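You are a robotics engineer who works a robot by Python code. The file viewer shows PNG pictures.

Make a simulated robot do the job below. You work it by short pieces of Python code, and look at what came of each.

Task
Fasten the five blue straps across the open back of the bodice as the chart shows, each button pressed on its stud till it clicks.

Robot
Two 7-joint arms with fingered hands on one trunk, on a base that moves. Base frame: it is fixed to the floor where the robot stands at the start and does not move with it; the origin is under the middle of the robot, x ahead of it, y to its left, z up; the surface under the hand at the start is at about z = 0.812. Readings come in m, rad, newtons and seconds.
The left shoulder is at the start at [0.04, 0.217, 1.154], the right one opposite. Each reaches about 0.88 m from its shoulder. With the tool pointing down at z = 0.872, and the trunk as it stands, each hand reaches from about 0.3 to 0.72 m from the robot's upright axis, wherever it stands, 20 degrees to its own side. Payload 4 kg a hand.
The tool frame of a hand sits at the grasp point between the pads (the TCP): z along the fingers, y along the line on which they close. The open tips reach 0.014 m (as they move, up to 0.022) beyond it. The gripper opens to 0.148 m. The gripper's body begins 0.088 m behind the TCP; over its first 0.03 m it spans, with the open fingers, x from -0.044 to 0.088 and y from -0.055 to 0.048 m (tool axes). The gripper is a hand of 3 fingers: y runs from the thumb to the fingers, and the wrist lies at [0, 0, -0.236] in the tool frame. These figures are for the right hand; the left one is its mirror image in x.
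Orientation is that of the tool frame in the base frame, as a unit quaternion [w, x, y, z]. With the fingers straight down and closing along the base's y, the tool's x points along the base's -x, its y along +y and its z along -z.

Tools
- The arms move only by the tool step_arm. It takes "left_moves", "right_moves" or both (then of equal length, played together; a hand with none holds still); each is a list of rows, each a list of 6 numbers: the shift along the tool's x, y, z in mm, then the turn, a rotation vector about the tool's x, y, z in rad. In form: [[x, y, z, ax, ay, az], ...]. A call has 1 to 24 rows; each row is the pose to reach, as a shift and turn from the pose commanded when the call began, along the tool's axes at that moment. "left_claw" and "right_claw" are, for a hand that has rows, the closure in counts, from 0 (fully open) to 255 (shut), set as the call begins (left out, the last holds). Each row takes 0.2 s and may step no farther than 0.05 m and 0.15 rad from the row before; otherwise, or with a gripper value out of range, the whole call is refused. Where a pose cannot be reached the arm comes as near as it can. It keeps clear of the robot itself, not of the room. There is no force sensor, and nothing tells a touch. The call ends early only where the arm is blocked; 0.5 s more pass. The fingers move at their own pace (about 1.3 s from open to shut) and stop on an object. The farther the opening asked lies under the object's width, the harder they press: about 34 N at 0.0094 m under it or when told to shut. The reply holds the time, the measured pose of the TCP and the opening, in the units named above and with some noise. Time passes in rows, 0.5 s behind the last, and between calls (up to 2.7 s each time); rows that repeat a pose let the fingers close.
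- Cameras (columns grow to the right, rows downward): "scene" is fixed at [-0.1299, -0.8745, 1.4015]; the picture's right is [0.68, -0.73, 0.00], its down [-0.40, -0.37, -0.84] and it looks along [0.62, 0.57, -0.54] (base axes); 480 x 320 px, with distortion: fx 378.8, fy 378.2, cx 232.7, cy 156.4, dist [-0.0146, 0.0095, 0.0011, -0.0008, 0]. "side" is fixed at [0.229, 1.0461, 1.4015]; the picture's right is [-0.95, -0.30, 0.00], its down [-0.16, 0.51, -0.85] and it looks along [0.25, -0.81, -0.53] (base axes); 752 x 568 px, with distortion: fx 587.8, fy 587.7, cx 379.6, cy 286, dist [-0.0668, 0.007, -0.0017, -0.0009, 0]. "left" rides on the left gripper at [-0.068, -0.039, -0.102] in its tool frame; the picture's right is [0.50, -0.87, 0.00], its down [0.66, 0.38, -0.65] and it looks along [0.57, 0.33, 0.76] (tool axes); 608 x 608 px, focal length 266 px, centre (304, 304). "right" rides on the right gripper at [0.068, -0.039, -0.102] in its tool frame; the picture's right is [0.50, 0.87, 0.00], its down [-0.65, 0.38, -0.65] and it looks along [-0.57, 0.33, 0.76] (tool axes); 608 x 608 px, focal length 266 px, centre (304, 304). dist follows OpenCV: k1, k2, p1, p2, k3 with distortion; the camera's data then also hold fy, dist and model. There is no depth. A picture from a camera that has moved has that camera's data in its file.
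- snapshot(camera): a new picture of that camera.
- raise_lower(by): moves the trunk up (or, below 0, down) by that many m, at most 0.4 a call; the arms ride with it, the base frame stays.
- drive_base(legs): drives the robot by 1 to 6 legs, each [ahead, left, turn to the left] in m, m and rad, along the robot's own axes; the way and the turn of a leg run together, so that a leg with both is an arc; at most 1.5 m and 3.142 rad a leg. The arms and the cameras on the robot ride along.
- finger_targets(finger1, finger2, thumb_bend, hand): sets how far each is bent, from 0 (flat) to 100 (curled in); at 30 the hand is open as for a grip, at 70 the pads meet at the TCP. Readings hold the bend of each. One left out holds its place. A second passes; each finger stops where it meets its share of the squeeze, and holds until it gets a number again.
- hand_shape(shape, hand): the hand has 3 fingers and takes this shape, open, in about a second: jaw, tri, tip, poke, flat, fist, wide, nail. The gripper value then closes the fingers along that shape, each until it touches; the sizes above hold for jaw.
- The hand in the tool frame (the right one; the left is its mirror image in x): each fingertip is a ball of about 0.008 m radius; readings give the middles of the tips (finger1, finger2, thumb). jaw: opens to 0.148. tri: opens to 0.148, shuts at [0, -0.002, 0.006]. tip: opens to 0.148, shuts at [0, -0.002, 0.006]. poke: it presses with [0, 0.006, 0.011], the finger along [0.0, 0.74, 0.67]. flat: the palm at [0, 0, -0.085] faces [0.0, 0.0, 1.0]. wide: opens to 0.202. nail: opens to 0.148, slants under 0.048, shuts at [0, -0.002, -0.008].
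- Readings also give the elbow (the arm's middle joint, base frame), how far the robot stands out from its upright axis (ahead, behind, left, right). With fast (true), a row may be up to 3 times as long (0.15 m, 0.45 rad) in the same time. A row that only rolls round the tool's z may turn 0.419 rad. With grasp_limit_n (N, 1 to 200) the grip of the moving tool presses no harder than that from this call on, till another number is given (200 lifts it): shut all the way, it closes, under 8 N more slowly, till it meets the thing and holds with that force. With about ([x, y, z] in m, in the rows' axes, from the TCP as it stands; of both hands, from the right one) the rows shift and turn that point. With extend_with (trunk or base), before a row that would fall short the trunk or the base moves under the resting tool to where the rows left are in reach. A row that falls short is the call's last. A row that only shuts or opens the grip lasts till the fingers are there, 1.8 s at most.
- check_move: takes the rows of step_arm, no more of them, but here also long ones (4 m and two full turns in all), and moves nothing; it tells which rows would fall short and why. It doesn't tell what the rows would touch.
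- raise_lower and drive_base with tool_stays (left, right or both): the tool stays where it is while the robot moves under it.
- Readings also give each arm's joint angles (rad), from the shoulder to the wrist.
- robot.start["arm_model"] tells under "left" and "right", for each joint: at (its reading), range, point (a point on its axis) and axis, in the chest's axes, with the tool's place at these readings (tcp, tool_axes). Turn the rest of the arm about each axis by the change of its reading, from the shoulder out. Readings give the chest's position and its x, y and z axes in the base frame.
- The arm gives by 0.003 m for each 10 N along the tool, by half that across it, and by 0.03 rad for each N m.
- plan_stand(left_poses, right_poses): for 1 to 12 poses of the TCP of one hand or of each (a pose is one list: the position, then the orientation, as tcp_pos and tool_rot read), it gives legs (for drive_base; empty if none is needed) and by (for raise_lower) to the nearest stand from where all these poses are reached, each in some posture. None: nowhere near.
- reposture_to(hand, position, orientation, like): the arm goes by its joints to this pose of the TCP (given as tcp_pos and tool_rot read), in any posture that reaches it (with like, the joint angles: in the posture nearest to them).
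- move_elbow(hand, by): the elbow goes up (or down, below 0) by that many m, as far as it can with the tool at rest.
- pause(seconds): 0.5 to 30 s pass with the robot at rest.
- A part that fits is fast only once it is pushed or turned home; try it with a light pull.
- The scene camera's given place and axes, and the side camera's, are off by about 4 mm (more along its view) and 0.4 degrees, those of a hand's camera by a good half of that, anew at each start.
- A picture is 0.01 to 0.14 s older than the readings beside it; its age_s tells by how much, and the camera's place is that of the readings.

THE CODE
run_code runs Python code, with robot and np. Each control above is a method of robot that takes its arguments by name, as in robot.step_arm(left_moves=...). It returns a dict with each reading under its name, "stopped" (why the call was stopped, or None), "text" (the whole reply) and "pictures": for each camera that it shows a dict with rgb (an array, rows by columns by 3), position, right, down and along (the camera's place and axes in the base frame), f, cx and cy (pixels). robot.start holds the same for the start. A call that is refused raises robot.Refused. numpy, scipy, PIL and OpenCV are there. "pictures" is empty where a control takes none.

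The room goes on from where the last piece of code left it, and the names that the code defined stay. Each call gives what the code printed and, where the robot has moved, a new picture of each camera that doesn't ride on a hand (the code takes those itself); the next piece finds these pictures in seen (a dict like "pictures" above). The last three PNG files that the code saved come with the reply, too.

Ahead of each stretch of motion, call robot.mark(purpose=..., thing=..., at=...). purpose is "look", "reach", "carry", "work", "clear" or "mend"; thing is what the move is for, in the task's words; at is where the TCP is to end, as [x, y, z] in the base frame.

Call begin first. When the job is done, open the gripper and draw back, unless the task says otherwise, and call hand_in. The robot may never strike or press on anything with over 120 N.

Request:
begin()

```text
The code runs in /workdir/runs/start0.
time_s: 0.0
left_tcp_pos: [0.452, 0.027, 1.1214]
left_tool_rot: [-0.002, 0.0, 1.0, 0.0]
left_opening: 0.148
left_shape: jaw
left_bend: [30.0, 30.0, 30.0]
left_fingertips: [[-0.0716, 0.0409, 0.0059], [0.0706, 0.041, 0.0061], [-0.0003, -0.0824, 0.0054]]
left_joint angles: [2.042, 0.286, -1.576, 1.611, -1.812, 2.065, -0.92]
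left_elbow: [0.3596, 0.2888, 1.3171]
right_tcp_pos: [0.3679, -0.3706, 1.0844]
right_tool_rot: [-0.001, 0.0, 1.0, 0.001]
right_opening: 0.148
right_shape: jaw
right_bend: [30.0, 30.0, 30.0]
right_fingertips: [[0.0715, 0.0411, 0.0058], [-0.071, 0.0412, 0.0061], [-0.0005, -0.0819, 0.0064]]
right_joint angles: [-0.18, 2.349, 0.176, 2.042, -1.292, 1.419, 1.648]
right_elbow: [0.1154, -0.4718, 1.4055]
trunk travel left (down, up): [-0.325, 0.181]
robot x, y, heading: [-0.0023, 0.0042, 0.002]
stands out: [0.546, 0.276, 0.348, 0.555]
chest position: [0.0048, -0.0018, 1.1539]
chest axes: [[1.0, 0.0, -0.0038], [0.0, 1.0, 0.0013], [0.0038, -0.0013, 1.0]]
at 0 s; pictures: scene, side
```

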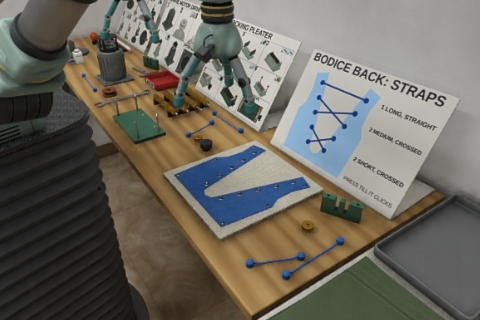

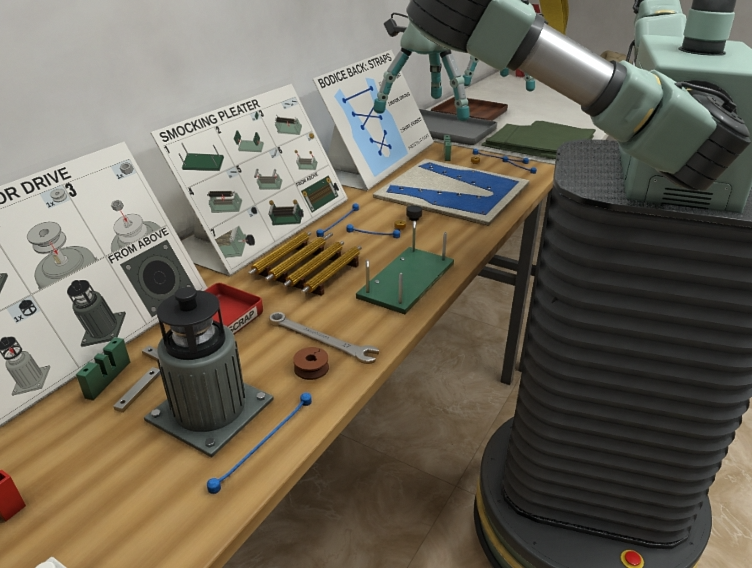

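```python
import cv2, json
from PIL import Image
print(robot.start.keys())
print(robot.start['arm_model'])
P0=robot.start['pictures']
for k,v in P0.items():
    print(k,{a:b for a,b in v.items() if a!='rgb'})
def save(p,name,scale=1,box=None):
    im=p['rgb'] if isinstance(p,dict) else p
    if box: im=im[box[1]:box[3],box[0]:box[2]]
    im=cv2.resize(im,None,fx=scale,fy=scale,interpolation=cv2.INTER_CUBIC)
    Image.fromarray(im).save(name)
r=robot.snapshot(camera='left'); L0=r['pictures']['left']; 
r=robot.snapshot(camera='right'); R0=r['pictures']['right']
print(r['text'])
print({a:b for a,b in L0.items() if a!='rgb'})
print({a:b for a,b in R0.items() if a!='rgb'})
save(P0['scene'],'scene0.png',3)
save(L0,'l0.png',2);save(R0,'r0.png',2)
```

```text
dict_keys(['stopped', 'text', 'time_s', 'left_tcp_pos', 'left_tool_rot', 'left_opening', 'left_shape', 'left_bend', 'left_fingertips', 'left_joint angles', 'left_elbow', 'right_tcp_pos', 'right_tool_rot', 'right_opening', 'right_shape', 'right_bend', 'right_fingertips', 'right_joint angles', 'right_elbow', 'trunk travel left (down, up)', 'robot x, y, heading', 'stands out', 'chest position', 'chest axes', 'pictures', 'arm_model'])
{'left': {'at': [2.04204, 0.28676, -1.57586, 1.61111, -1.81183, 2.06438, -0.91961], 'range': [[-1.15192, 2.96706], [-0.40143, 2.56563], [-2.56563, 2.56563], [0.03491, 2.51327], [-2.86234, 2.86234], [-2.86234, 2.86234], [-3.00197, 3.00197]], 'point': [[0.0356, 0.148, 0.0008], [0.0356, 0.2181, 0.0007], [0.1291, 0.2492, 0.0487], [0.3548, 0.2928, 0.1645], [0.4002, 0.214, 0.1875], [0.4416, 0.0308, 0.2079], [0.442, 0.0307, 0.1529]], 'axis': [[0.0, -1.0, 0.0013], [-0.4573, 0.0012, 0.8893], [-0.853, -0.2834, -0.4382], [0.456, 0.0037, -0.89], [-0.2193, 0.9696, -0.1084], [0.5214, 0.6899, 0.5022], [-0.0064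, 0.0019, 1.0]], 'slides': [False, False, False, False, False, False, False], 'tcp': [0.4431, 0.0304, -0.0277], 'tool_axes': [[-1.0, -0.0005, -0.0064], [-0.0005, 1.0, -0.0019], [0.0064, -0.0019, -1.0]]}, 'right': {'at': [-0.17994, 2.34886, 0.17645, 2.04151, -1.29085, 1.41965, 1.64777], 'range': [[-1.15192, 2.96706], [-0.40143, 2.56563], [-2.56563, 2.56563], [0.03491, 2.51327], [-2.86234, 2.86234], [-2.86234, 2.86234], [-3.00197, 3.00197]], 'point': [[0.0356, -0.1449, 0.0012], [0.0356, -0.215, 0.0012], [0.0491, -0.293, 0.0771], [0.1103, -0.4711, 0.2525], [0.2007, -0.4501, 0.2385], [0.357, -0.3684, 0.1709], [0.3574, -0.3685, 0.1159]], 'axis': [[0.0, -1.0, 0.0013], [-0.9845, 0.0002, 0.1753], [0.123, -0.7114, 0.692], [-0.0499, 0.6919, 0.7202], [0.8276, 0.4323, -0.358], [-0.0633, 0.8629, -0.5013], [0.0065, -0.0008, -1.0]], 'slides': [False, False, False, False, False, False, False], 'tcp': [0.3586, -0.3686, -0.0648], 'tool_axes': [[-1.0, 0.0001, -0.0065], [0.0001, 1.0, -0.0008], [0.0065, -0.0008, -1.0]]}}
scene {'position': array([-0.1299, -0.8745,  1.4015]), 'right': array([ 0.6793, -0.7338,  0.    ]), 'down': array([-0.3979, -0.3684, -0.8402]), 'along': array([ 0.6166,  0.5708, -0.5423]), 'f': 378.8, 'cx': 232.7, 'cy': 156.4, 'fy': 378.2, 'dist': array([-0.0146,  0.0095,  0.0011, -0.0008,  0.    ]), 'model': 'radial', 'age_s': 0.083}
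right {'position': array([ 0.2987, -0.4106,  1.1848]), 'right': array([-0.4989,  0.8667,  0.0026]), 'down': array([0.6565, 0.3761, 0.654 ]), 'along': array([ 0.5658,  0.328 , -0.7565]), 'f': 266.0, 'cx': 304.0, 'cy': 304.0, 'age_s': 0.053}
left {'position': array([ 0.519 , -0.0132,  1.2229]), 'right': array([-5.006e-01, -8.657e-01, -2.000e-04]), 'down': array([-0.6555,  0.3788,  0.6534]), 'along': array([-0.5656,  0.3272, -0.757 ]), 'f': 266.0, 'cx': 304.0, 'cy': 304.0, 'age_s': 0.042}
side {'position': array([0.229 , 1.0461, 1.4015]), 'right': array([-0.9549, -0.297 ,  0.    ]), 'down': array([-0.1575,  0.5064, -0.8478]), 'along': array([ 0.2518, -0.8096, -0.5303]), 'f': 587.8, 'cx': 379.6, 'cy': 286.0, 'fy': 587.7, 'dist': array([-0.0668,  0.007 , -0.0017, -0.0009,  0.    ]), 'model': 'radial', 'age_s': 0.065}
taken
{'position': array([ 0.519 , -0.0132,  1.2229]), 'right': array([-5.006e-01, -8.657e-01, -2.000e-04]), 'down': array([-0.6555,  0.3788,  0.6534]), 'along': array([-0.5656,  0.3272, -0.757 ]), 'f': 266.0, 'cx': 304.0, 'cy': 304.0, 'age_s': 0.042}
{'position': array([ 0.2987, -0.4106,  1.1848]), 'right': array([-0.4989,  0.8667,  0.0026]), 'down': array([0.6565, 0.3761, 0.654 ]), 'along': array([ 0.5658,  0.328 , -0.7565]), 'f': 266.0, 'cx': 304.0, 'cy': 304.0, 'age_s': 0.053}
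at 0 s; pictures: scene0.png, l0.png, r0.png
```

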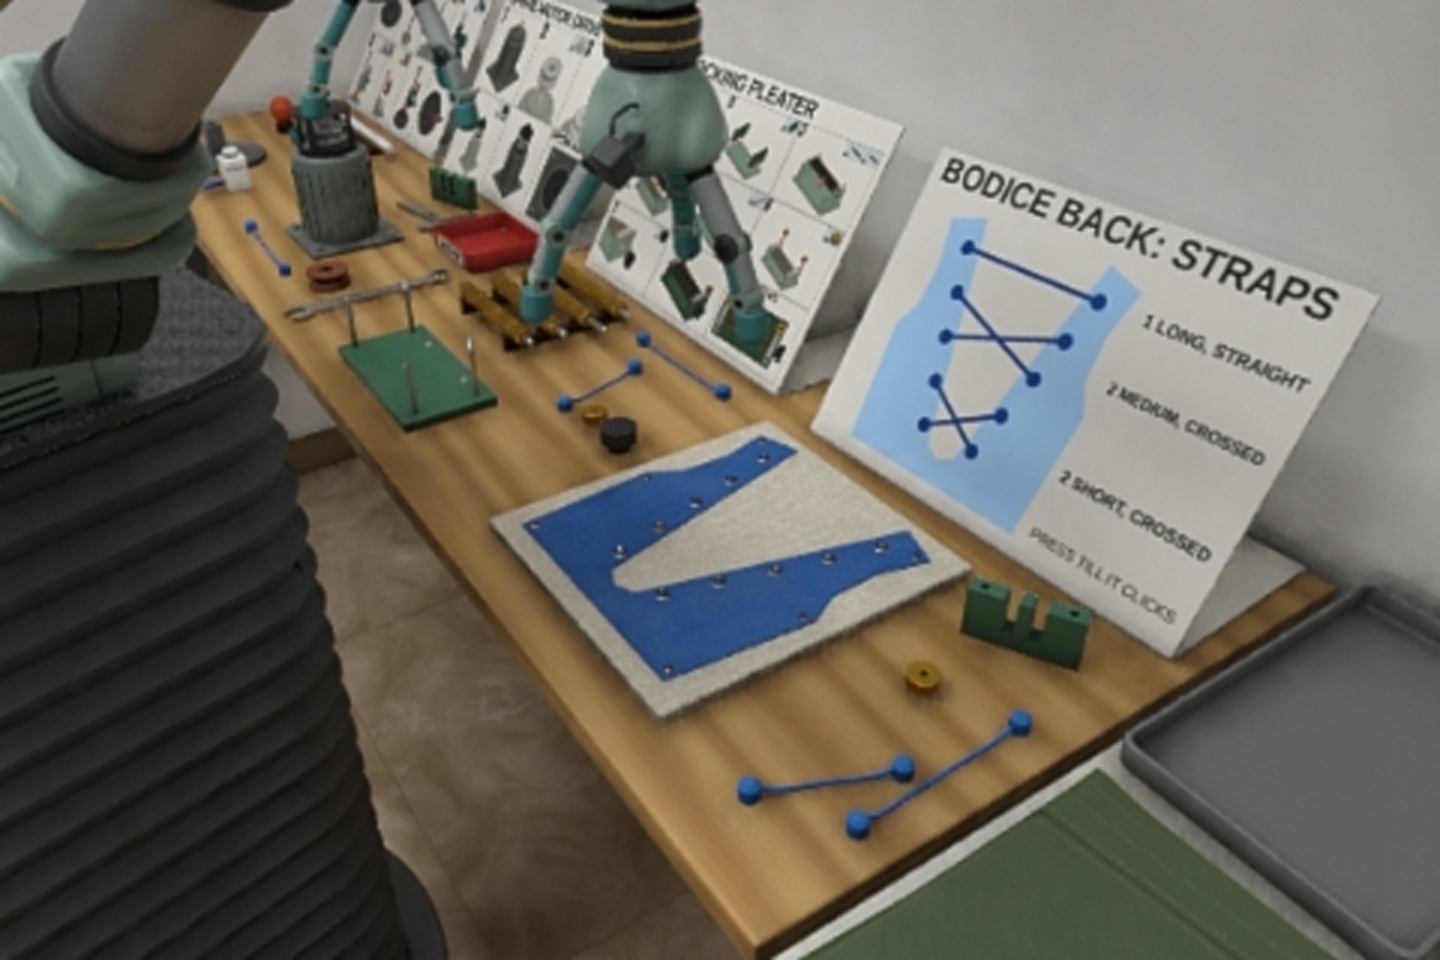

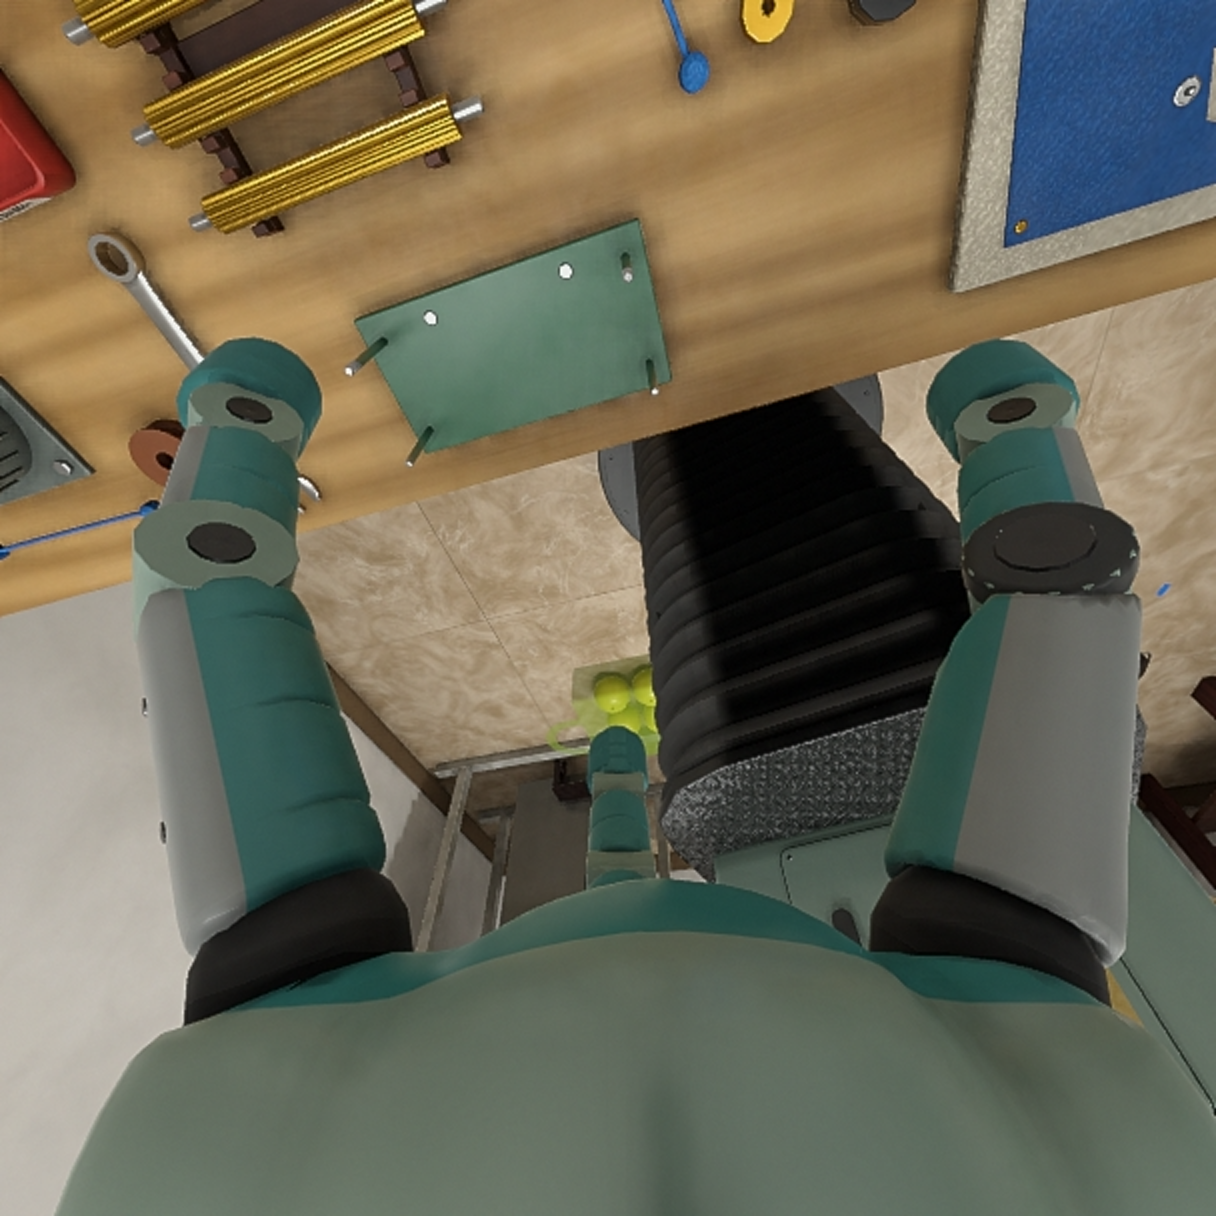

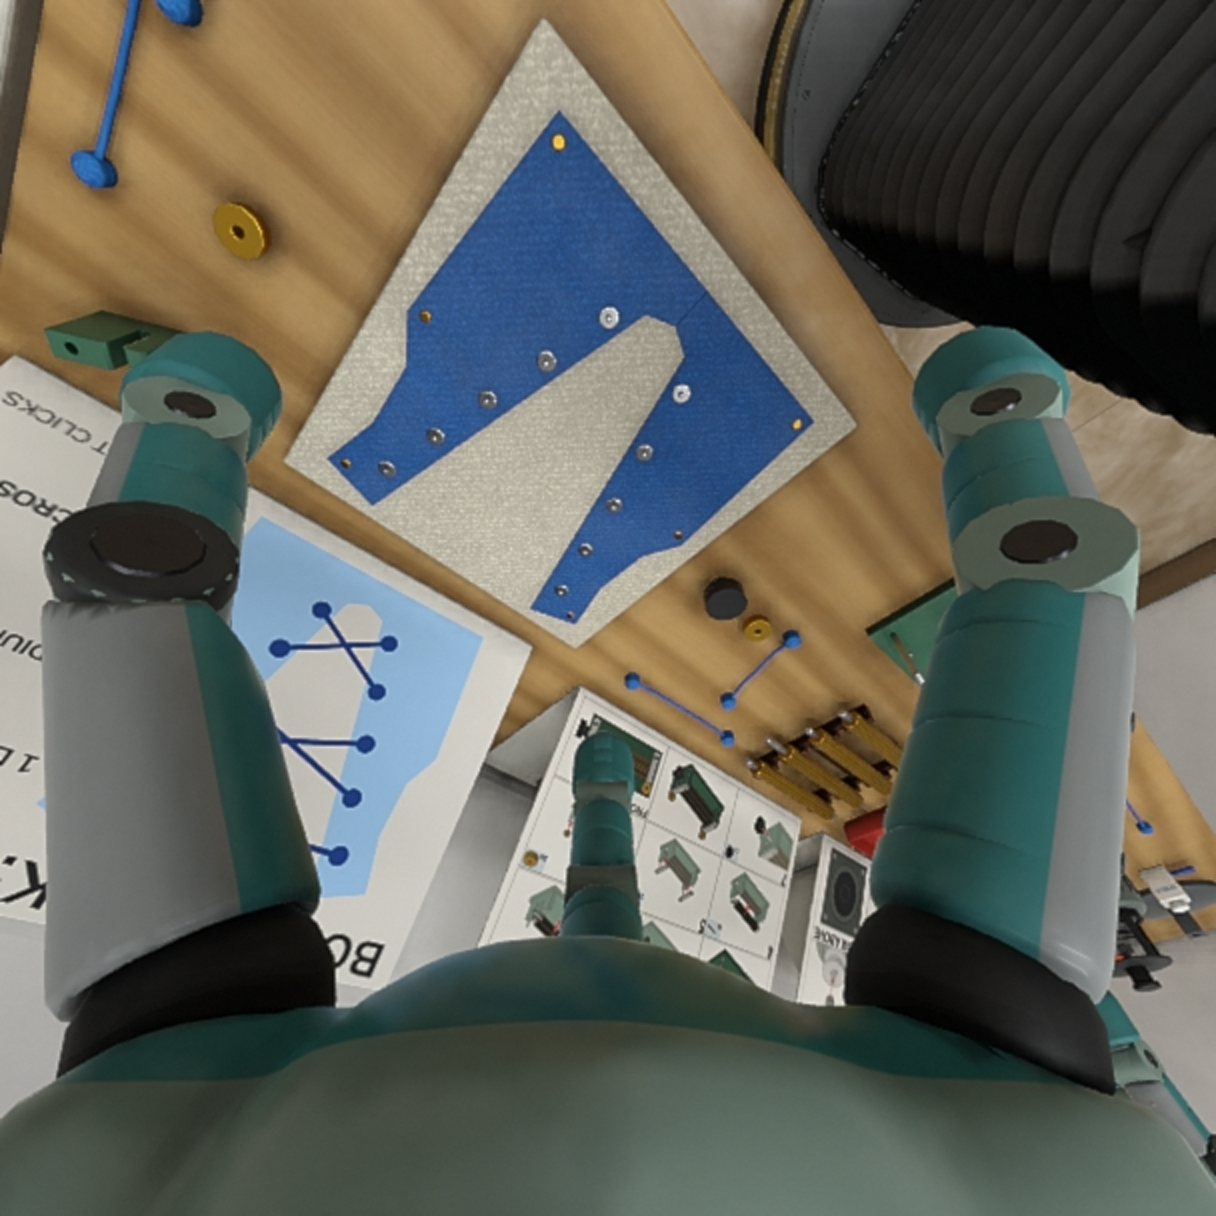

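```python
from scipy.spatial.transform import Rotation as Rot
from scipy.optimize import least_squares
def ray(p,u,v):
    fx=p['f'];fy=p.get('fy',fx)
    if 'dist' in p:
        K=np.array([[fx,0,p['cx']],[0,fy,p['cy']],[0,0,1.]])
        x,y=cv2.undistortPoints(np.array([[[u,v]]],float),K,np.array(p['dist'],float))[0,0]
    else:
        x=(u-p['cx'])/fx;y=(v-p['cy'])/fy
    d=x*np.array(p['right'])+y*np.array(p['down'])+np.array(p['along'])
    return np.array(p['position'],float),d/np.linalg.norm(d)
def onz(p,u,v,z):
    o,d=ray(p,u,v);return o+d*(z-o[2])/d[2]
def proj(p,X):
    X=np.array(X,float)-np.array(p['position'])
    x=X@p['right']/(X@p['along']);y=X@p['down']/(X@p['along'])
    if 'dist' in p:
        k1,k2,p1,p2,k3=p['dist'];r2=x*x+y*y;s=1+k1*r2+k2*r2*r2+k3*r2**3
        x,y=x*s+2*p1*x*y+p2*(r2+2*x*x),y*s+p1*(r2+2*y*y)+2*p2*x*y
    return np.array([p['cx']+p['f']*x,p['cy']+p.get('fy',p['f'])*y]).T
def tri(obs):
    A=np.zeros((3,3));b=np.zeros(3)
    for p,u,v in obs:
        o,d=ray(p,u,v);M=np.eye(3)-np.outer(d,d);A+=M;b+=M@o
    X=np.linalg.solve(A,b)
    return X,[np.round(proj(p,X)-[u,v],1) for p,u,v in obs]
np.set_printoptions(precision=4,suppress=True,linewidth=150)
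def crop(p,box,scale,name,grid=10,pts=None):
    im=p['rgb'][box[1]:box[3],box[0]:box[2]]
    im=cv2.resize(im,None,fx=scale,fy=scale,interpolation=cv2.INTER_CUBIC).copy()
    if grid:
        for u in range((box[0]//grid+1)*grid,box[2],grid):
            x=int((u-box[0]+.5)*scale);cv2.line(im,(x,0),(x,8),(255,0,0),1);cv2.putText(im,str(u),(x-12,20),0,.35,(255,0,0),1)
        for v in range((box[1]//grid+1)*grid,box[3],grid):
            y=int((v-box[1]+.5)*scale);cv2.line(im,(0,y),(8,y),(255,0,0),1);cv2.putText(im,str(v),(10,y+4),0,.35,(255,0,0),1)
    if pts is not None:
        for u,v in pts:
            cv2.drawMarker(im,(int((u-box[0]+.5)*scale),int((v-box[1]+.5)*scale)),(255,0,0),cv2.MARKER_CROSS,9,1)
    if name: Image.fromarray(im).save(name)
    return im
crop(P0['side'],(300,130,560,260),5,'a.png')
crop(R0,(140,130,420,390),4,'b.png')
crop(P0['side'],(180,370,340,510),6,'c.png')
```

```text
at 0 s; pictures: a.png, b.png, c.png
```

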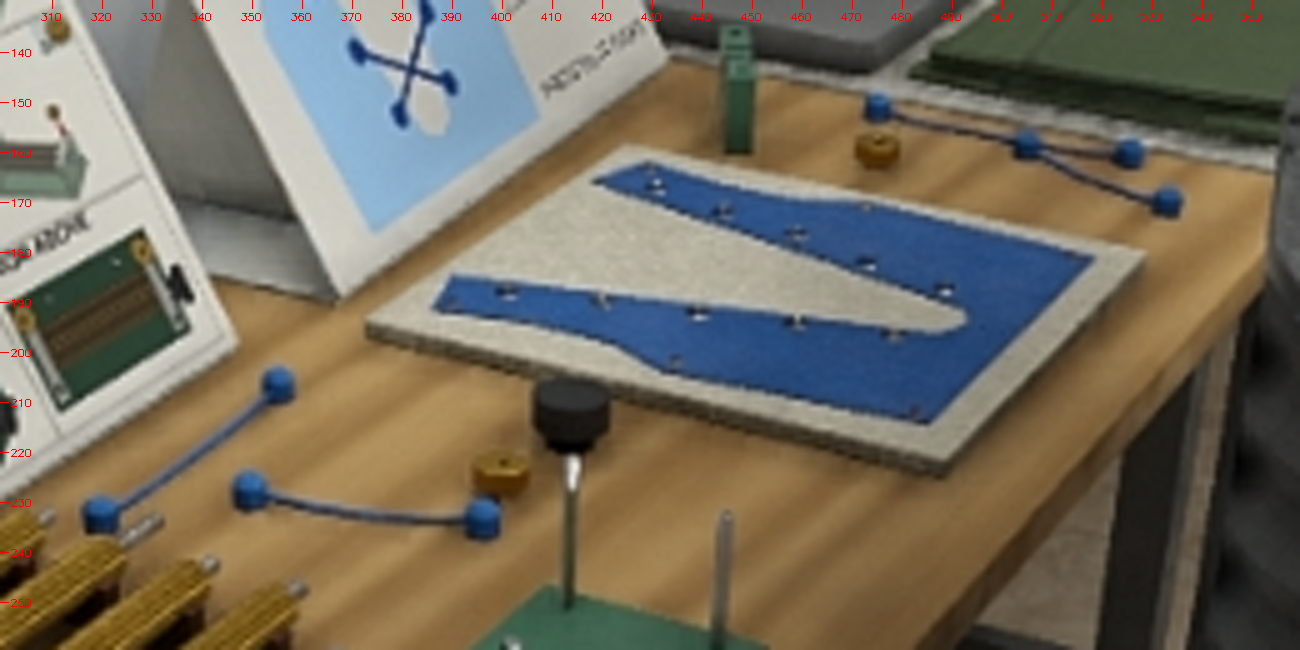

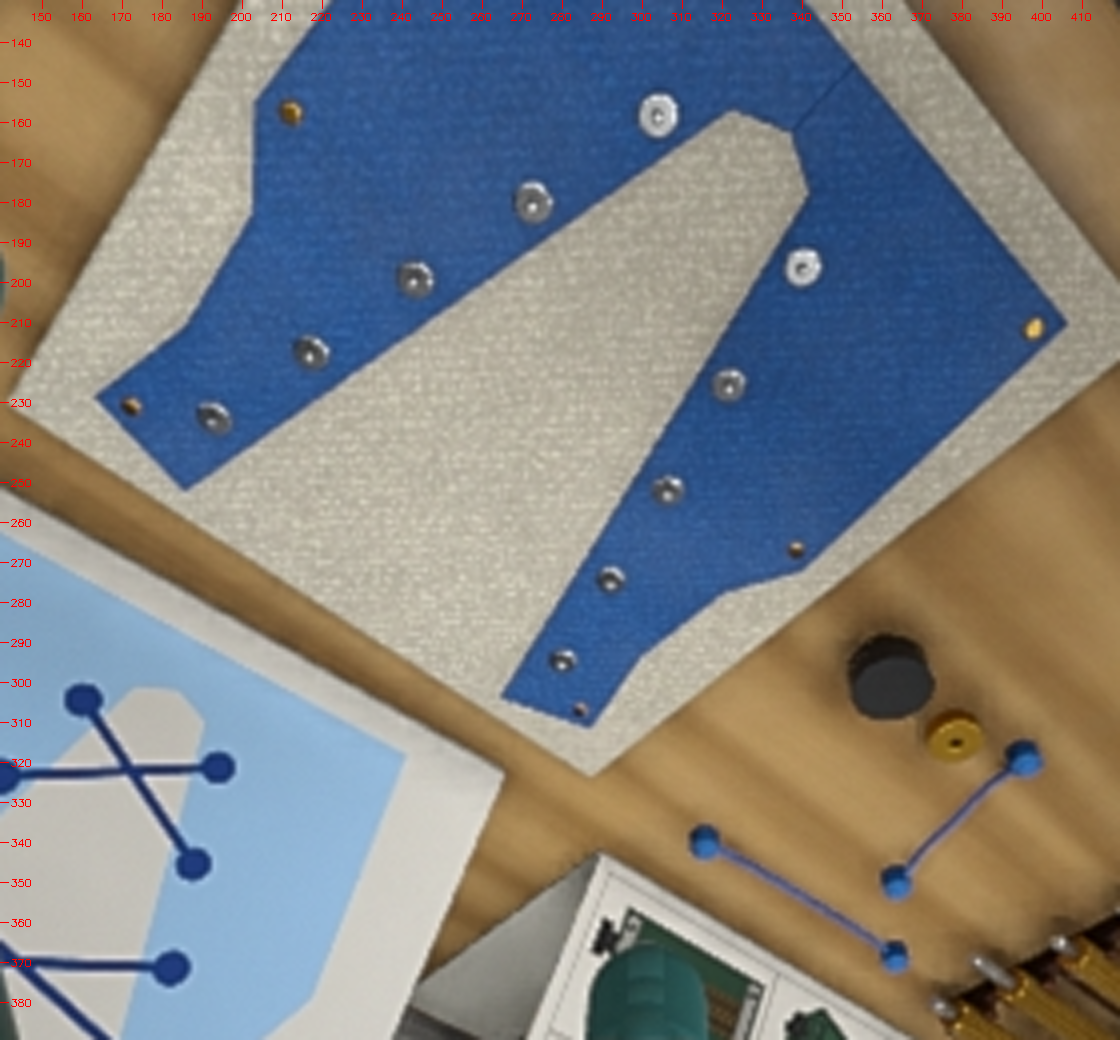

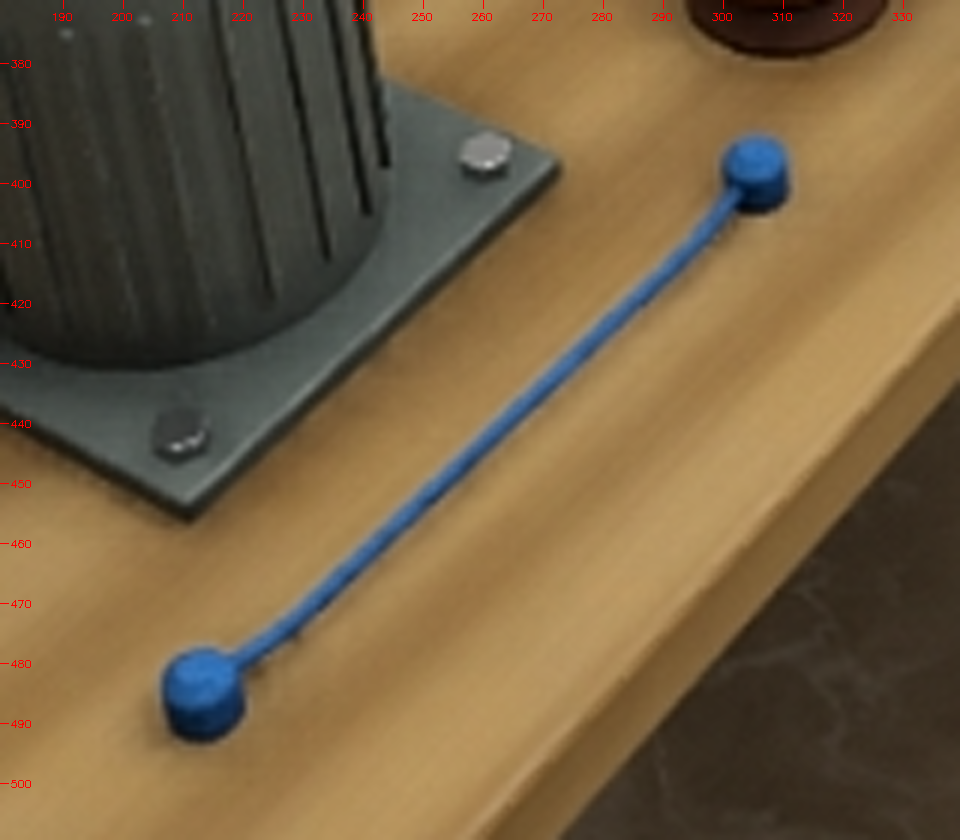

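```python
SC=P0['scene'];SD=P0['side']
def c5(x,y):return (300+x/5-.5,130+y/5-.5)
def b4(x,y):return (140+x/4-.5,130+y/4-.5)
def s3(x,y):return (x/3-.5,y/3-.5)
def h2(x,y):return (x/2-.5,y/2-.5)
studs={'R1':[(R0,*b4(658,115)),(SD,*c5(944,289)),(SC,*s3(662,593))],
'R2':[(R0,*b4(533,202)),(SD,*c5(868,262)),(SC,*s3(719,580))],
'R3':[(R0,*b4(415,279)),(SD,*c5(796,234)),(SC,*s3(775,569))],
'R4':[(R0,*b4(311,353)),(SD,*c5(724,209)),(SC,*s3(829,557))],
'R5':[(R0,*b4(213,418)),(SD,*c5(655,184)),(SC,*s3(881,546))],
'L1':[(R0,*b4(803,267)),(SD,*c5(893,333)),(SC,*s3(620,550)),(L0,*h2(1187,92))],
'L2':[(R0,*b4(729,384)),(SD,*c5(795,322)),(SC,*s3(659,526))],
'L3':[(R0,*b4(668,490)),(SD,*c5(697,312)),(SC,*s3(696,502))],
'L4':[(R0,*b4(610,579)),(SD,*c5(602,300)),(SC,*s3(731,480))],
'L5':[(R0,*b4(562,661)),(SD,*c5(507,291)),(SC,*s3(764,457))]}
S={}
for k,o in studs.items():
    X,e=tri(o);S[k]=X;print(k,X,e, onz(R0,*o[0][1:],0.825))
btn={'A1':[(SC,*s3(750,790)),(SD,*c5(1167,202))],
'A2':[(SC,*s3(902,769)),(SD,*c5(1027,145)),(R0,*h2(178,5))],
'B1':[(SC,*s3(858,824)),(SD,*c5(1129,154))],
'B2':[(SC,*s3(1019,722)),(SD,*c5(877,107)),(R0,*h2(94,169))],
'C1':[(SC,*s3(565,404)),(SD,*c5(483,520)),(R0,*b4(1024,759)),(L0,*h2(694,72))],
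'C2':[(SC,*s3(635,368)),(SD,*c5(250,491)),(R0,*b4(896,882))],
'D1':[(SC,*s3(723,391)),(SD,*c5(278,385)),(R0,*b4(705,842))],
'D2':[(SC,*s3(643,339)),(SD,*c5(101,515)),(R0,*b4(894,957))],
'E1':[(SC,*s3(285,269)),(SD,180+756/6-.5,370+173/6-.5)],
'E2':[(SC,*s3(251,227)),(SD,180+203/6-.5,370+694/6-.5),(R0,*h2(1146,827))]}
B={}
for k,o in btn.items():
    X,e=tri(o);B[k]=X;print(k,X,e)
for s in 'ABCDE':print(s,np.linalg.norm(B[s+'1']-B[s+'2']))
for a,b in [('R1','L2'),('L1','R2'),('R3','L4'),('L3','R4'),('L5','R5')]:print(a,b,np.linalg.norm(S[a]-S[b]))
```

```text
R1 [ 0.3725 -0.3694  0.8239] [array([-1.7,  6.3]), array([2.7, 0.4]), array([0.3, 0.5])] [ 0.3652 -0.3713  0.825 ]
R2 [ 0.4152 -0.3919  0.824 ] [array([-1.8,  6.4]), array([2.7, 0.7]), array([0.1, 0.6])] [ 0.4066 -0.3934  0.825 ]
R3 [ 0.4574 -0.416   0.8242] [array([-1.7,  6.2]), array([2.7, 1. ]), array([0.1, 0.5])] [ 0.4481 -0.417   0.825 ]
R4 [ 0.5009 -0.4385  0.8239] [array([-1.8,  6.2]), array([2.7, 1.3]), array([0.1, 0.6])] [ 0.4901 -0.439   0.825 ]
R5 [ 0.5438 -0.4618  0.8237] [array([-1.6,  6.4]), array([2.8, 1.7]), array([0.3, 0.5])] [ 0.5316 -0.4622  0.825 ]
L1 [ 0.3871 -0.3015  0.823 ] [array([0.3, 6. ]), array([3. , 1.5]), array([-0.8,  0.9]), array([ 7.8, -8.5])] [ 0.3804 -0.3071  0.825 ]
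L2 [ 0.4365 -0.3032  0.8232] [array([-1.7,  5.8]), array([2.9, 0.9]), array([0.3, 0.7])] [ 0.4271 -0.3064  0.825 ]
L3 [ 0.4858 -0.3005  0.8224] [array([-1.8,  5.5]), array([2.8, 1.2]), array([0.1, 0.7])] [ 0.4748 -0.3037  0.825 ]
L4 [ 0.5345 -0.2998  0.8221] [array([-1.5,  5.3]), array([2.7, 1.5]), array([0.2, 0.8])] [ 0.522  -0.3036  0.825 ]
L5 [ 0.5842 -0.2972  0.822 ] [array([-1.4,  5.2]), array([2.3, 1.4]), array([0. , 1.1])] [ 0.5701 -0.3013  0.825 ]
A1 [ 0.2773 -0.5472  0.8158] [array([ 1.5, -1.6]), array([1.2, 0.9])]
A2 [ 0.3591 -0.6097  0.8162] [array([ 0.3, -1.4]), array([2.2, 1.5]), array([-3.3,  5.2])]
B1 [ 0.304  -0.6166  0.8159] [array([ 1.7, -2. ]), array([1.3, 1.1])]
B2 [ 0.4508 -0.6467  0.8159] [array([ 0.2, -0.8]), array([2.7, 1.8]), array([-2.8,  7.2])]
C1 [ 0.5298 -0.0695  0.8137] [array([-0.7,  1.5]), array([3.6, 0.6]), array([-0.3,  3.7]), array([-2. , -7.3])]
C2 [ 0.6399 -0.0636  0.8122] [array([-0.2,  1.2]), array([2. , 1.5]), array([-1. ,  4.1])]
D1 [ 0.6644 -0.1726  0.8133] [array([-0.1,  1.4]), array([2. , 1.5]), array([-1. ,  4.7])]
D2 [ 0.695  -0.021   0.8129] [array([-0.1,  1.3]), array([1.7, 1.4]), array([-0.6,  3.9])]
E1 [0.5219 0.4732 0.8153] [array([-0.5,  0.6]), array([-1.5, -1.5])]
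E2 [0.5659 0.6499 0.8109] [array([-1.3,  1.6]), array([ 1.6, -0.2]), array([-1.5,  3.2])]
A 0.10287476799920177
B 0.14981170616608783
C 0.11032723647960666
D 0.1546505985085465
E 0.18207567516790524
R1 L2 0.09205533332394082
L1 R2 0.09458582602670451
R3 L4 0.1393878897512161
L3 R4 0.13881859927028956
L5 R5 0.16947925454578913
at 0 s; pictures: none, as the robot has not moved
```

```python
zt=0.812
print('edge scene',[onz(SC,*s3(*q),zt) for q in [(757,948),(560,680),(400,465),(200,205),(1330,590)]])
print('edge side',[onz(SD,*q,zt) for q in [(262,510),(338,420),(490,252)]])
print('edge L0',[onz(L0,*h2(*q),zt) for q in [(0,615),(620,443),(1216,278)]])
print('edge R0',[onz(R0,*h2(*q),zt) for q in [(672,0),(900,345)]])
print('board R0',[onz(R0,*h2(*q),0.824) for q in [(545,18),(857,425),(577,648),(284,461)]])
print('board L0',onz(L0,*h2(955,293),0.824),'L1',onz(L0,*h2(1187,92),0.828))
print('tri L1',tri([(R0,*b4(803,267)),(L0,*h2(1187,92))]))
print('tri corner',tri([(R0,*h2(857,425)),(L0,*h2(955,293))]))
print('tri pin',tri([(R0,*h2(797,424)),(L0,*h2(1020,227))]))
print('tri C1',tri([(R0,*b4(1024,759)),(L0,*h2(694,72))]))
print('motor top',tri([(SD,186,294),(SC,*s3(322,103))]))
print('motor base',[onz(SD,*q,zt+.005) for q in [(211,452),(272,397),(145,418)]])
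print('pulley',tri([(SD,311,357),(SC,*s3(327,270))]))
print('chart corners',tri([(SD,314,78),(SC,*s3(945,149))]),tri([(SD,391,50),(SC,*s3(1380,295))]),onz(SC,*s3(812,428),zt),onz(SC,*s3(1172,656),zt))
print('chart2',tri([(SD,270,86),(SC,*s3(904,124))]),onz(SC,*s3(778,393),zt),onz(SD,229,274,zt))
print('green blk',tri([(SD,*c5(736,33)),(SC,*s3(1073,610))]))
print('knob',tri([(SD,*c5(571,395)),(SC,*s3(618,428))]),'gold',onz(SC,*s3(594,412),0.82),onz(SC,*s3(923,675),0.82))
print('pins',tri([(SD,*c5(572,456)),(SC,*s3(471,340))]),tri([(SD,*c5(726,515)),(SC,*s3(408,364))]))
print('leg',onz(SD,507,383,0))
print('col',[onz(SD,*q,1.03) for q in [(557,165),(600,205),(575,143)]])
crop(SC,(265,45,465,225),6,'a.png',grid=0)
crop(R0,(100,250,270,490),5,'b.png',grid=0)
save(SD,'c.png',2)
```

```text
edge scene [array([ 0.1882, -0.6255,  0.812 ]), array([ 0.2588, -0.3732,  0.812 ]), array([ 0.3516, -0.035 ,  0.812 ]), array([0.5725, 0.8026, 0.812 ]), array([ 0.7612, -0.7596,  0.812 ])]
edge side [array([0.4931, 0.6658, 0.812 ]), array([0.4597, 0.499 , 0.812 ]), array([ 0.3283, -0.0503,  0.812 ])]
edge L0 [array([0.519 , 0.7119, 0.812 ]), array([0.3602, 0.0685, 0.812 ]), array([ 0.2616, -0.3296,  0.812 ])]
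edge R0 [array([ 0.2381, -0.4106,  0.812 ]), array([ 0.2873, -0.1981,  0.812 ])]
board R0 [array([ 0.2735, -0.4578,  0.824 ]), array([ 0.3377, -0.1893,  0.824 ]), array([ 0.6265, -0.2561,  0.824 ]), array([ 0.5627, -0.5281,  0.824 ])]
board L0 [ 0.3442 -0.1737  0.824 ] L1 [ 0.385  -0.2916  0.828 ]
tri L1 (array([ 0.3815, -0.3029,  0.8133]), [array([ 1.2, -0.7]), array([ 1.2, -2.2])])
tri corner (array([ 0.3386, -0.1799,  0.8094]), [array([ 0.6, -0.2]), array([ 0.2, -0.7])])
tri pin (array([ 0.3588, -0.2192,  0.8123]), [array([ 0.8, -0.4]), array([ 0.4, -1.1])])
tri C1 (array([ 0.5245, -0.0703,  0.808 ]), [array([ 0.5, -0.2]), array([ 0.1, -1.2])])
motor top (array([0.6481, 0.5245, 0.9994]), [array([0.3, 0.3]), array([ 0.1, -0.1])])
motor base [array([0.5948, 0.6084, 0.817 ]), array([0.5651, 0.4891, 0.817 ]), array([0.7154, 0.5827, 0.817 ])]
pulley (array([0.5425, 0.3994, 0.8292]), [array([-0.9, -0.9]), array([-0.3,  0.4])])
chart corners (array([ 0.8194, -0.3157,  1.0751]), [array([0.3, 0.7]), array([ 0.2, -0.6])]) (array([ 0.7431, -0.7254,  1.0746]), [array([0.3, 0.9]), array([ 0.6, -1.2])]) [ 0.6768 -0.2834  0.812 ] [ 0.5941 -0.6971  0.812 ]
chart2 (array([ 0.8911, -0.2223,  1.0692]), [array([0.8, 2.1]), array([ 0.5, -1.6])]) [ 0.7102 -0.2112  0.812 ] [0.8042 0.1917 0.812 ]
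green blk (array([ 0.542 , -0.6347,  0.8579]), [array([0.7, 1. ]), array([ 0.8, -1.3])])
knob (array([ 0.5215, -0.164 ,  0.8334]), [array([0.6, 0.7]), array([ 0.4, -0.6])]) gold [ 0.5393 -0.1074  0.82  ] [ 0.439  -0.5727  0.82  ]
pins (array([0.4795, 0.0059, 0.887 ]), [array([0.5, 0.5]), array([ 0.3, -0.3])]) (array([0.4128, 0.0222, 0.8789]), [array([0.4, 0.3]), array([ 0.3, -0.2])])
leg [ 0.2653 -0.604   0.    ]
col [array([ 0.2223, -0.0075,  1.03  ]), array([0.1493, 0.1519, 1.03  ]), array([ 0.1936, -0.147 ,  1.03  ])]
at 0 s; pictures: a.png, b.png, c.png
```

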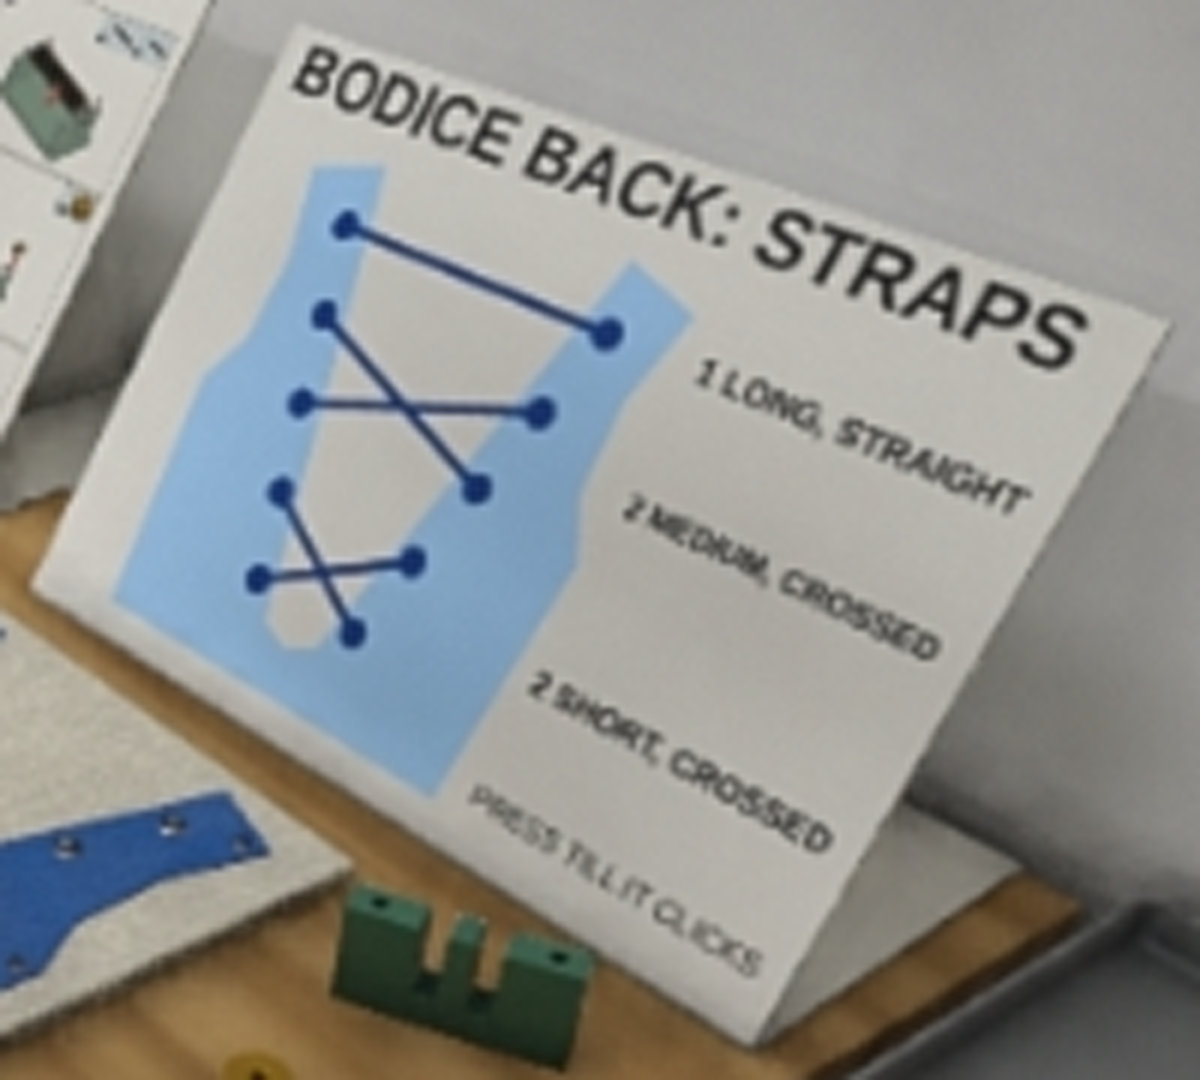

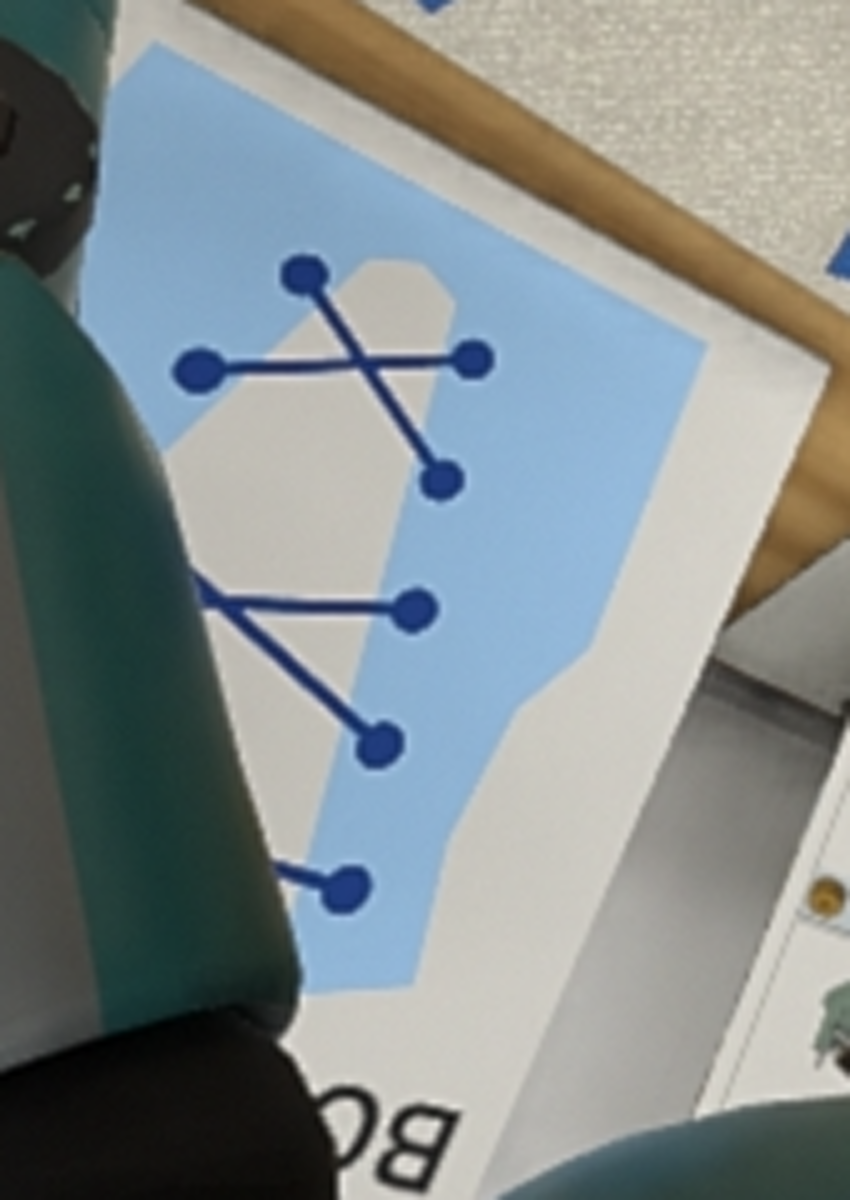

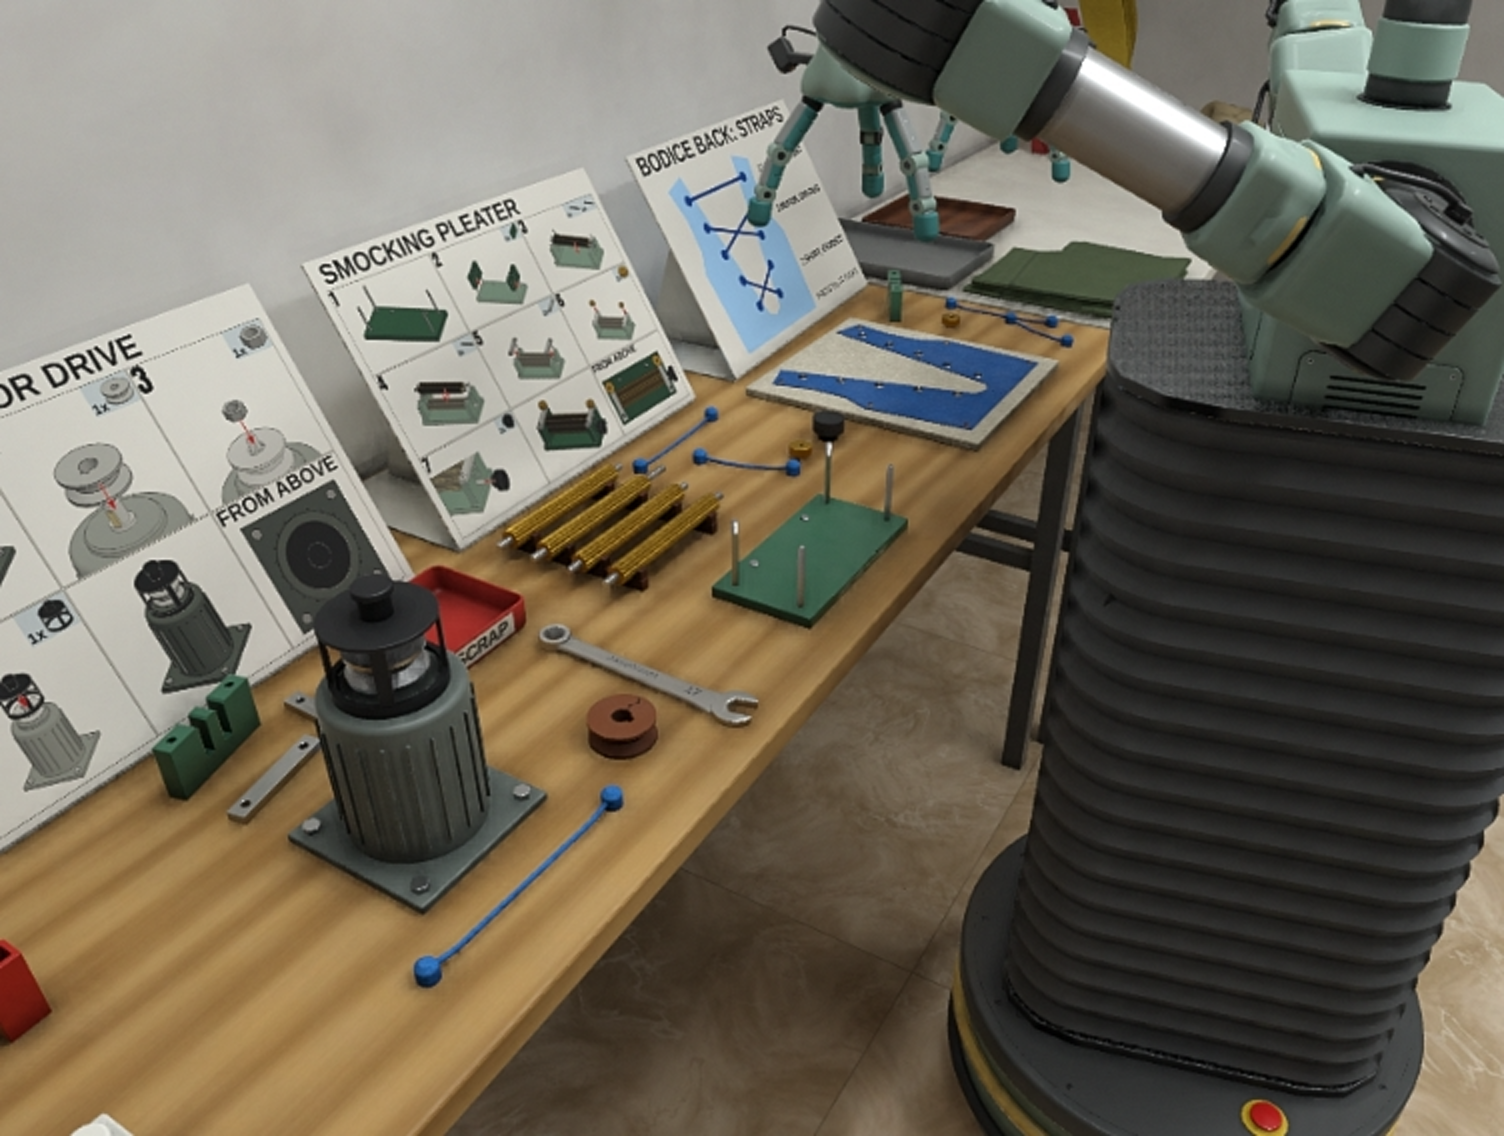

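```python
from scipy.spatial.transform import Slerp
ST={'last':robot.start}
def q2R(q):return Rot.from_quat([q[1],q[2],q[3],q[0]])
def R2q(R):
    q=R.as_quat();return [float(q[3]),float(q[0]),float(q[1]),float(q[2])]
RD=Rot.from_matrix(np.diag([-1.,1,-1]))
def Ryaw(deg):return Rot.from_euler('z',deg,degrees=True)*RD
def yawof(R):
    y=R.apply([0,1,0]);return np.degrees(np.arctan2(y[1],y[0]))-90
def pose(h,r=None):
    r=r or ST['last'];return np.array(r[h+'_tcp_pos'],float),q2R(r[h+'_tool_rot'])
def upd(r):
    if 'left_tcp_pos' in r: ST['last']=r
    return r
def show(h,r=None):
    r=r or ST['last'];p,R=pose(h,r);z=R.apply([0,0,1])
    print(f"t={r['time_s']} {h} p={p} yaw={yawof(R):.1f} tilt={np.degrees(z[:2])} open={r[h+'_opening']} stopped={r['stopped']}")
    print('   tips',r[h+'_fingertips'],'bend',r[h+'_bend'],'\n   q',r[h+'_joint angles'],'elbow',r[h+'_elbow'])
def mkpath(p0,R0_,wps,vmax=0.042,wmax=0.13,blend=True,n=None):
    """smooth path through waypoints [(pos,Rot)], eased at both ends"""
    P=[np.array(p0,float)]+[np.array(w[0],float) for w in wps];Rs=[R0_]+[w[1] for w in wps]
    cost=[max(np.linalg.norm(P[i+1]-P[i])/vmax,(Rs[i].inv()*Rs[i+1]).magnitude()/wmax,1e-3) for i in range(len(wps))]
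    s=np.r_[0,np.cumsum(cost)];T=s[-1]
    N=n or max(2,int(np.ceil(T))+2)
    v=np.ones(N);v[0]=.45;v[-1]=.3
    if N>3:v[-2]=.7
    if N>4:v[1]=.85
    u=np.cumsum(v)/v.sum()*T;u[-1]=T
    sl=Slerp(s,Rot.concatenate(Rs));PP=np.array(P)
    pts=np.array([np.interp(u,s,PP[:,k]) for k in range(3)]).T
    if blend and N>4 and len(wps)>1:
        q=np.vstack([P[0],pts]);q2=q.copy();q2[1:-1]=.25*q[:-2]+.5*q[1:-1]+.25*q[2:];pts=q2[1:]
    return [(pts[i],sl(min(u[i],T))) for i in range(N)]
def torows(p0,R0_,path):
    return [[float(x) for x in np.r_[R0_.inv().apply(p-p0)*1000,(R0_.inv()*R).as_rotvec()]] for p,R in path]
def go(h,wps,claw=None,check=False,start=None,extra=0,kw={},**k):
    p0,R0_=start or pose(h)
    path=mkpath(p0,R0_,wps,**k);path+= [path[-1]]*extra
    rows=torows(p0,R0_,path)
    if check:
        print(len(rows),robot.check_move(**{h+'_moves':rows})['text']);return
    a={h+'_moves':rows};a.update(kw)
    if claw is not None:a[h+'_claw']=claw
    r=upd(robot.step_arm(**a));show(h);return r
SH=[]
def snap(h,tag):
    p=robot.snapshot(camera=h)['pictures'][h];p=dict(p);p['tag']=tag;p['hand']=h
    if h in('left','right'):
        p['tcp'],p['R']=pose(h);p['tips']=np.array(ST['last'][h+'_fingertips'])
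    SH.append(p);return p
print('balls',onz(L0,310,350,0.03),'chair',onz(L0,590,400,0.4),onz(L0,590,400,0.0),'blue',onz(L0,581,295,0),'frame',onz(L0,235,385,0),onz(L0,285,390,0))
go('left',[([0.475,0.36,1.03],Ryaw(-12)),([0.495,0.455,0.915],Ryaw(-14))],check=True)
go('left',[([0.475,0.36,1.03],Ryaw(-12)),([0.522,0.473,0.82],Ryaw(-14))],check=True)
print(robot.plan_stand(left_poses=[[0.544,-0.462,0.83]+R2q(Ryaw(-14)),[0.664,-0.173,0.82]+R2q(Ryaw(-14))],right_poses=[[0.534,-0.30,0.83]+R2q(Ryaw(-14)),[0.30,-0.617,0.82]+R2q(Ryaw(-14))]))
```

```text
balls [-0.7595  0.678   0.03  ] chair [-1.5965 -0.7501  0.4   ] [-2.6248 -1.1082  0.    ] blue [-1.1518 -0.9345  0.    ] frame [-0.8735  1.4489  0.    ] [-1.1432  1.133   0.    ]
14 every row is in reach
left fingertips at the last pose, as now bent (base frame): [[0.573, 0.479, 0.911], [0.435, 0.513, 0.91], [0.474, 0.377, 0.911]]
17 every row is in reach
left fingertips at the last pose, as now bent (base frame): [[0.6, 0.497, 0.816], [0.462, 0.531, 0.815], [0.502, 0.395, 0.816]]
{'stopped': None, 'text': 'legs: [[0.15, -0.15, 0.0], [0.0, 0.0, -0.262]]\nby: -0.2', 'legs': [[0.15, -0.15, 0.0], [0.0, 0.0, -0.262]], 'by': -0.2, 'pictures': {}}
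at 0 s; pictures: scene, side
```

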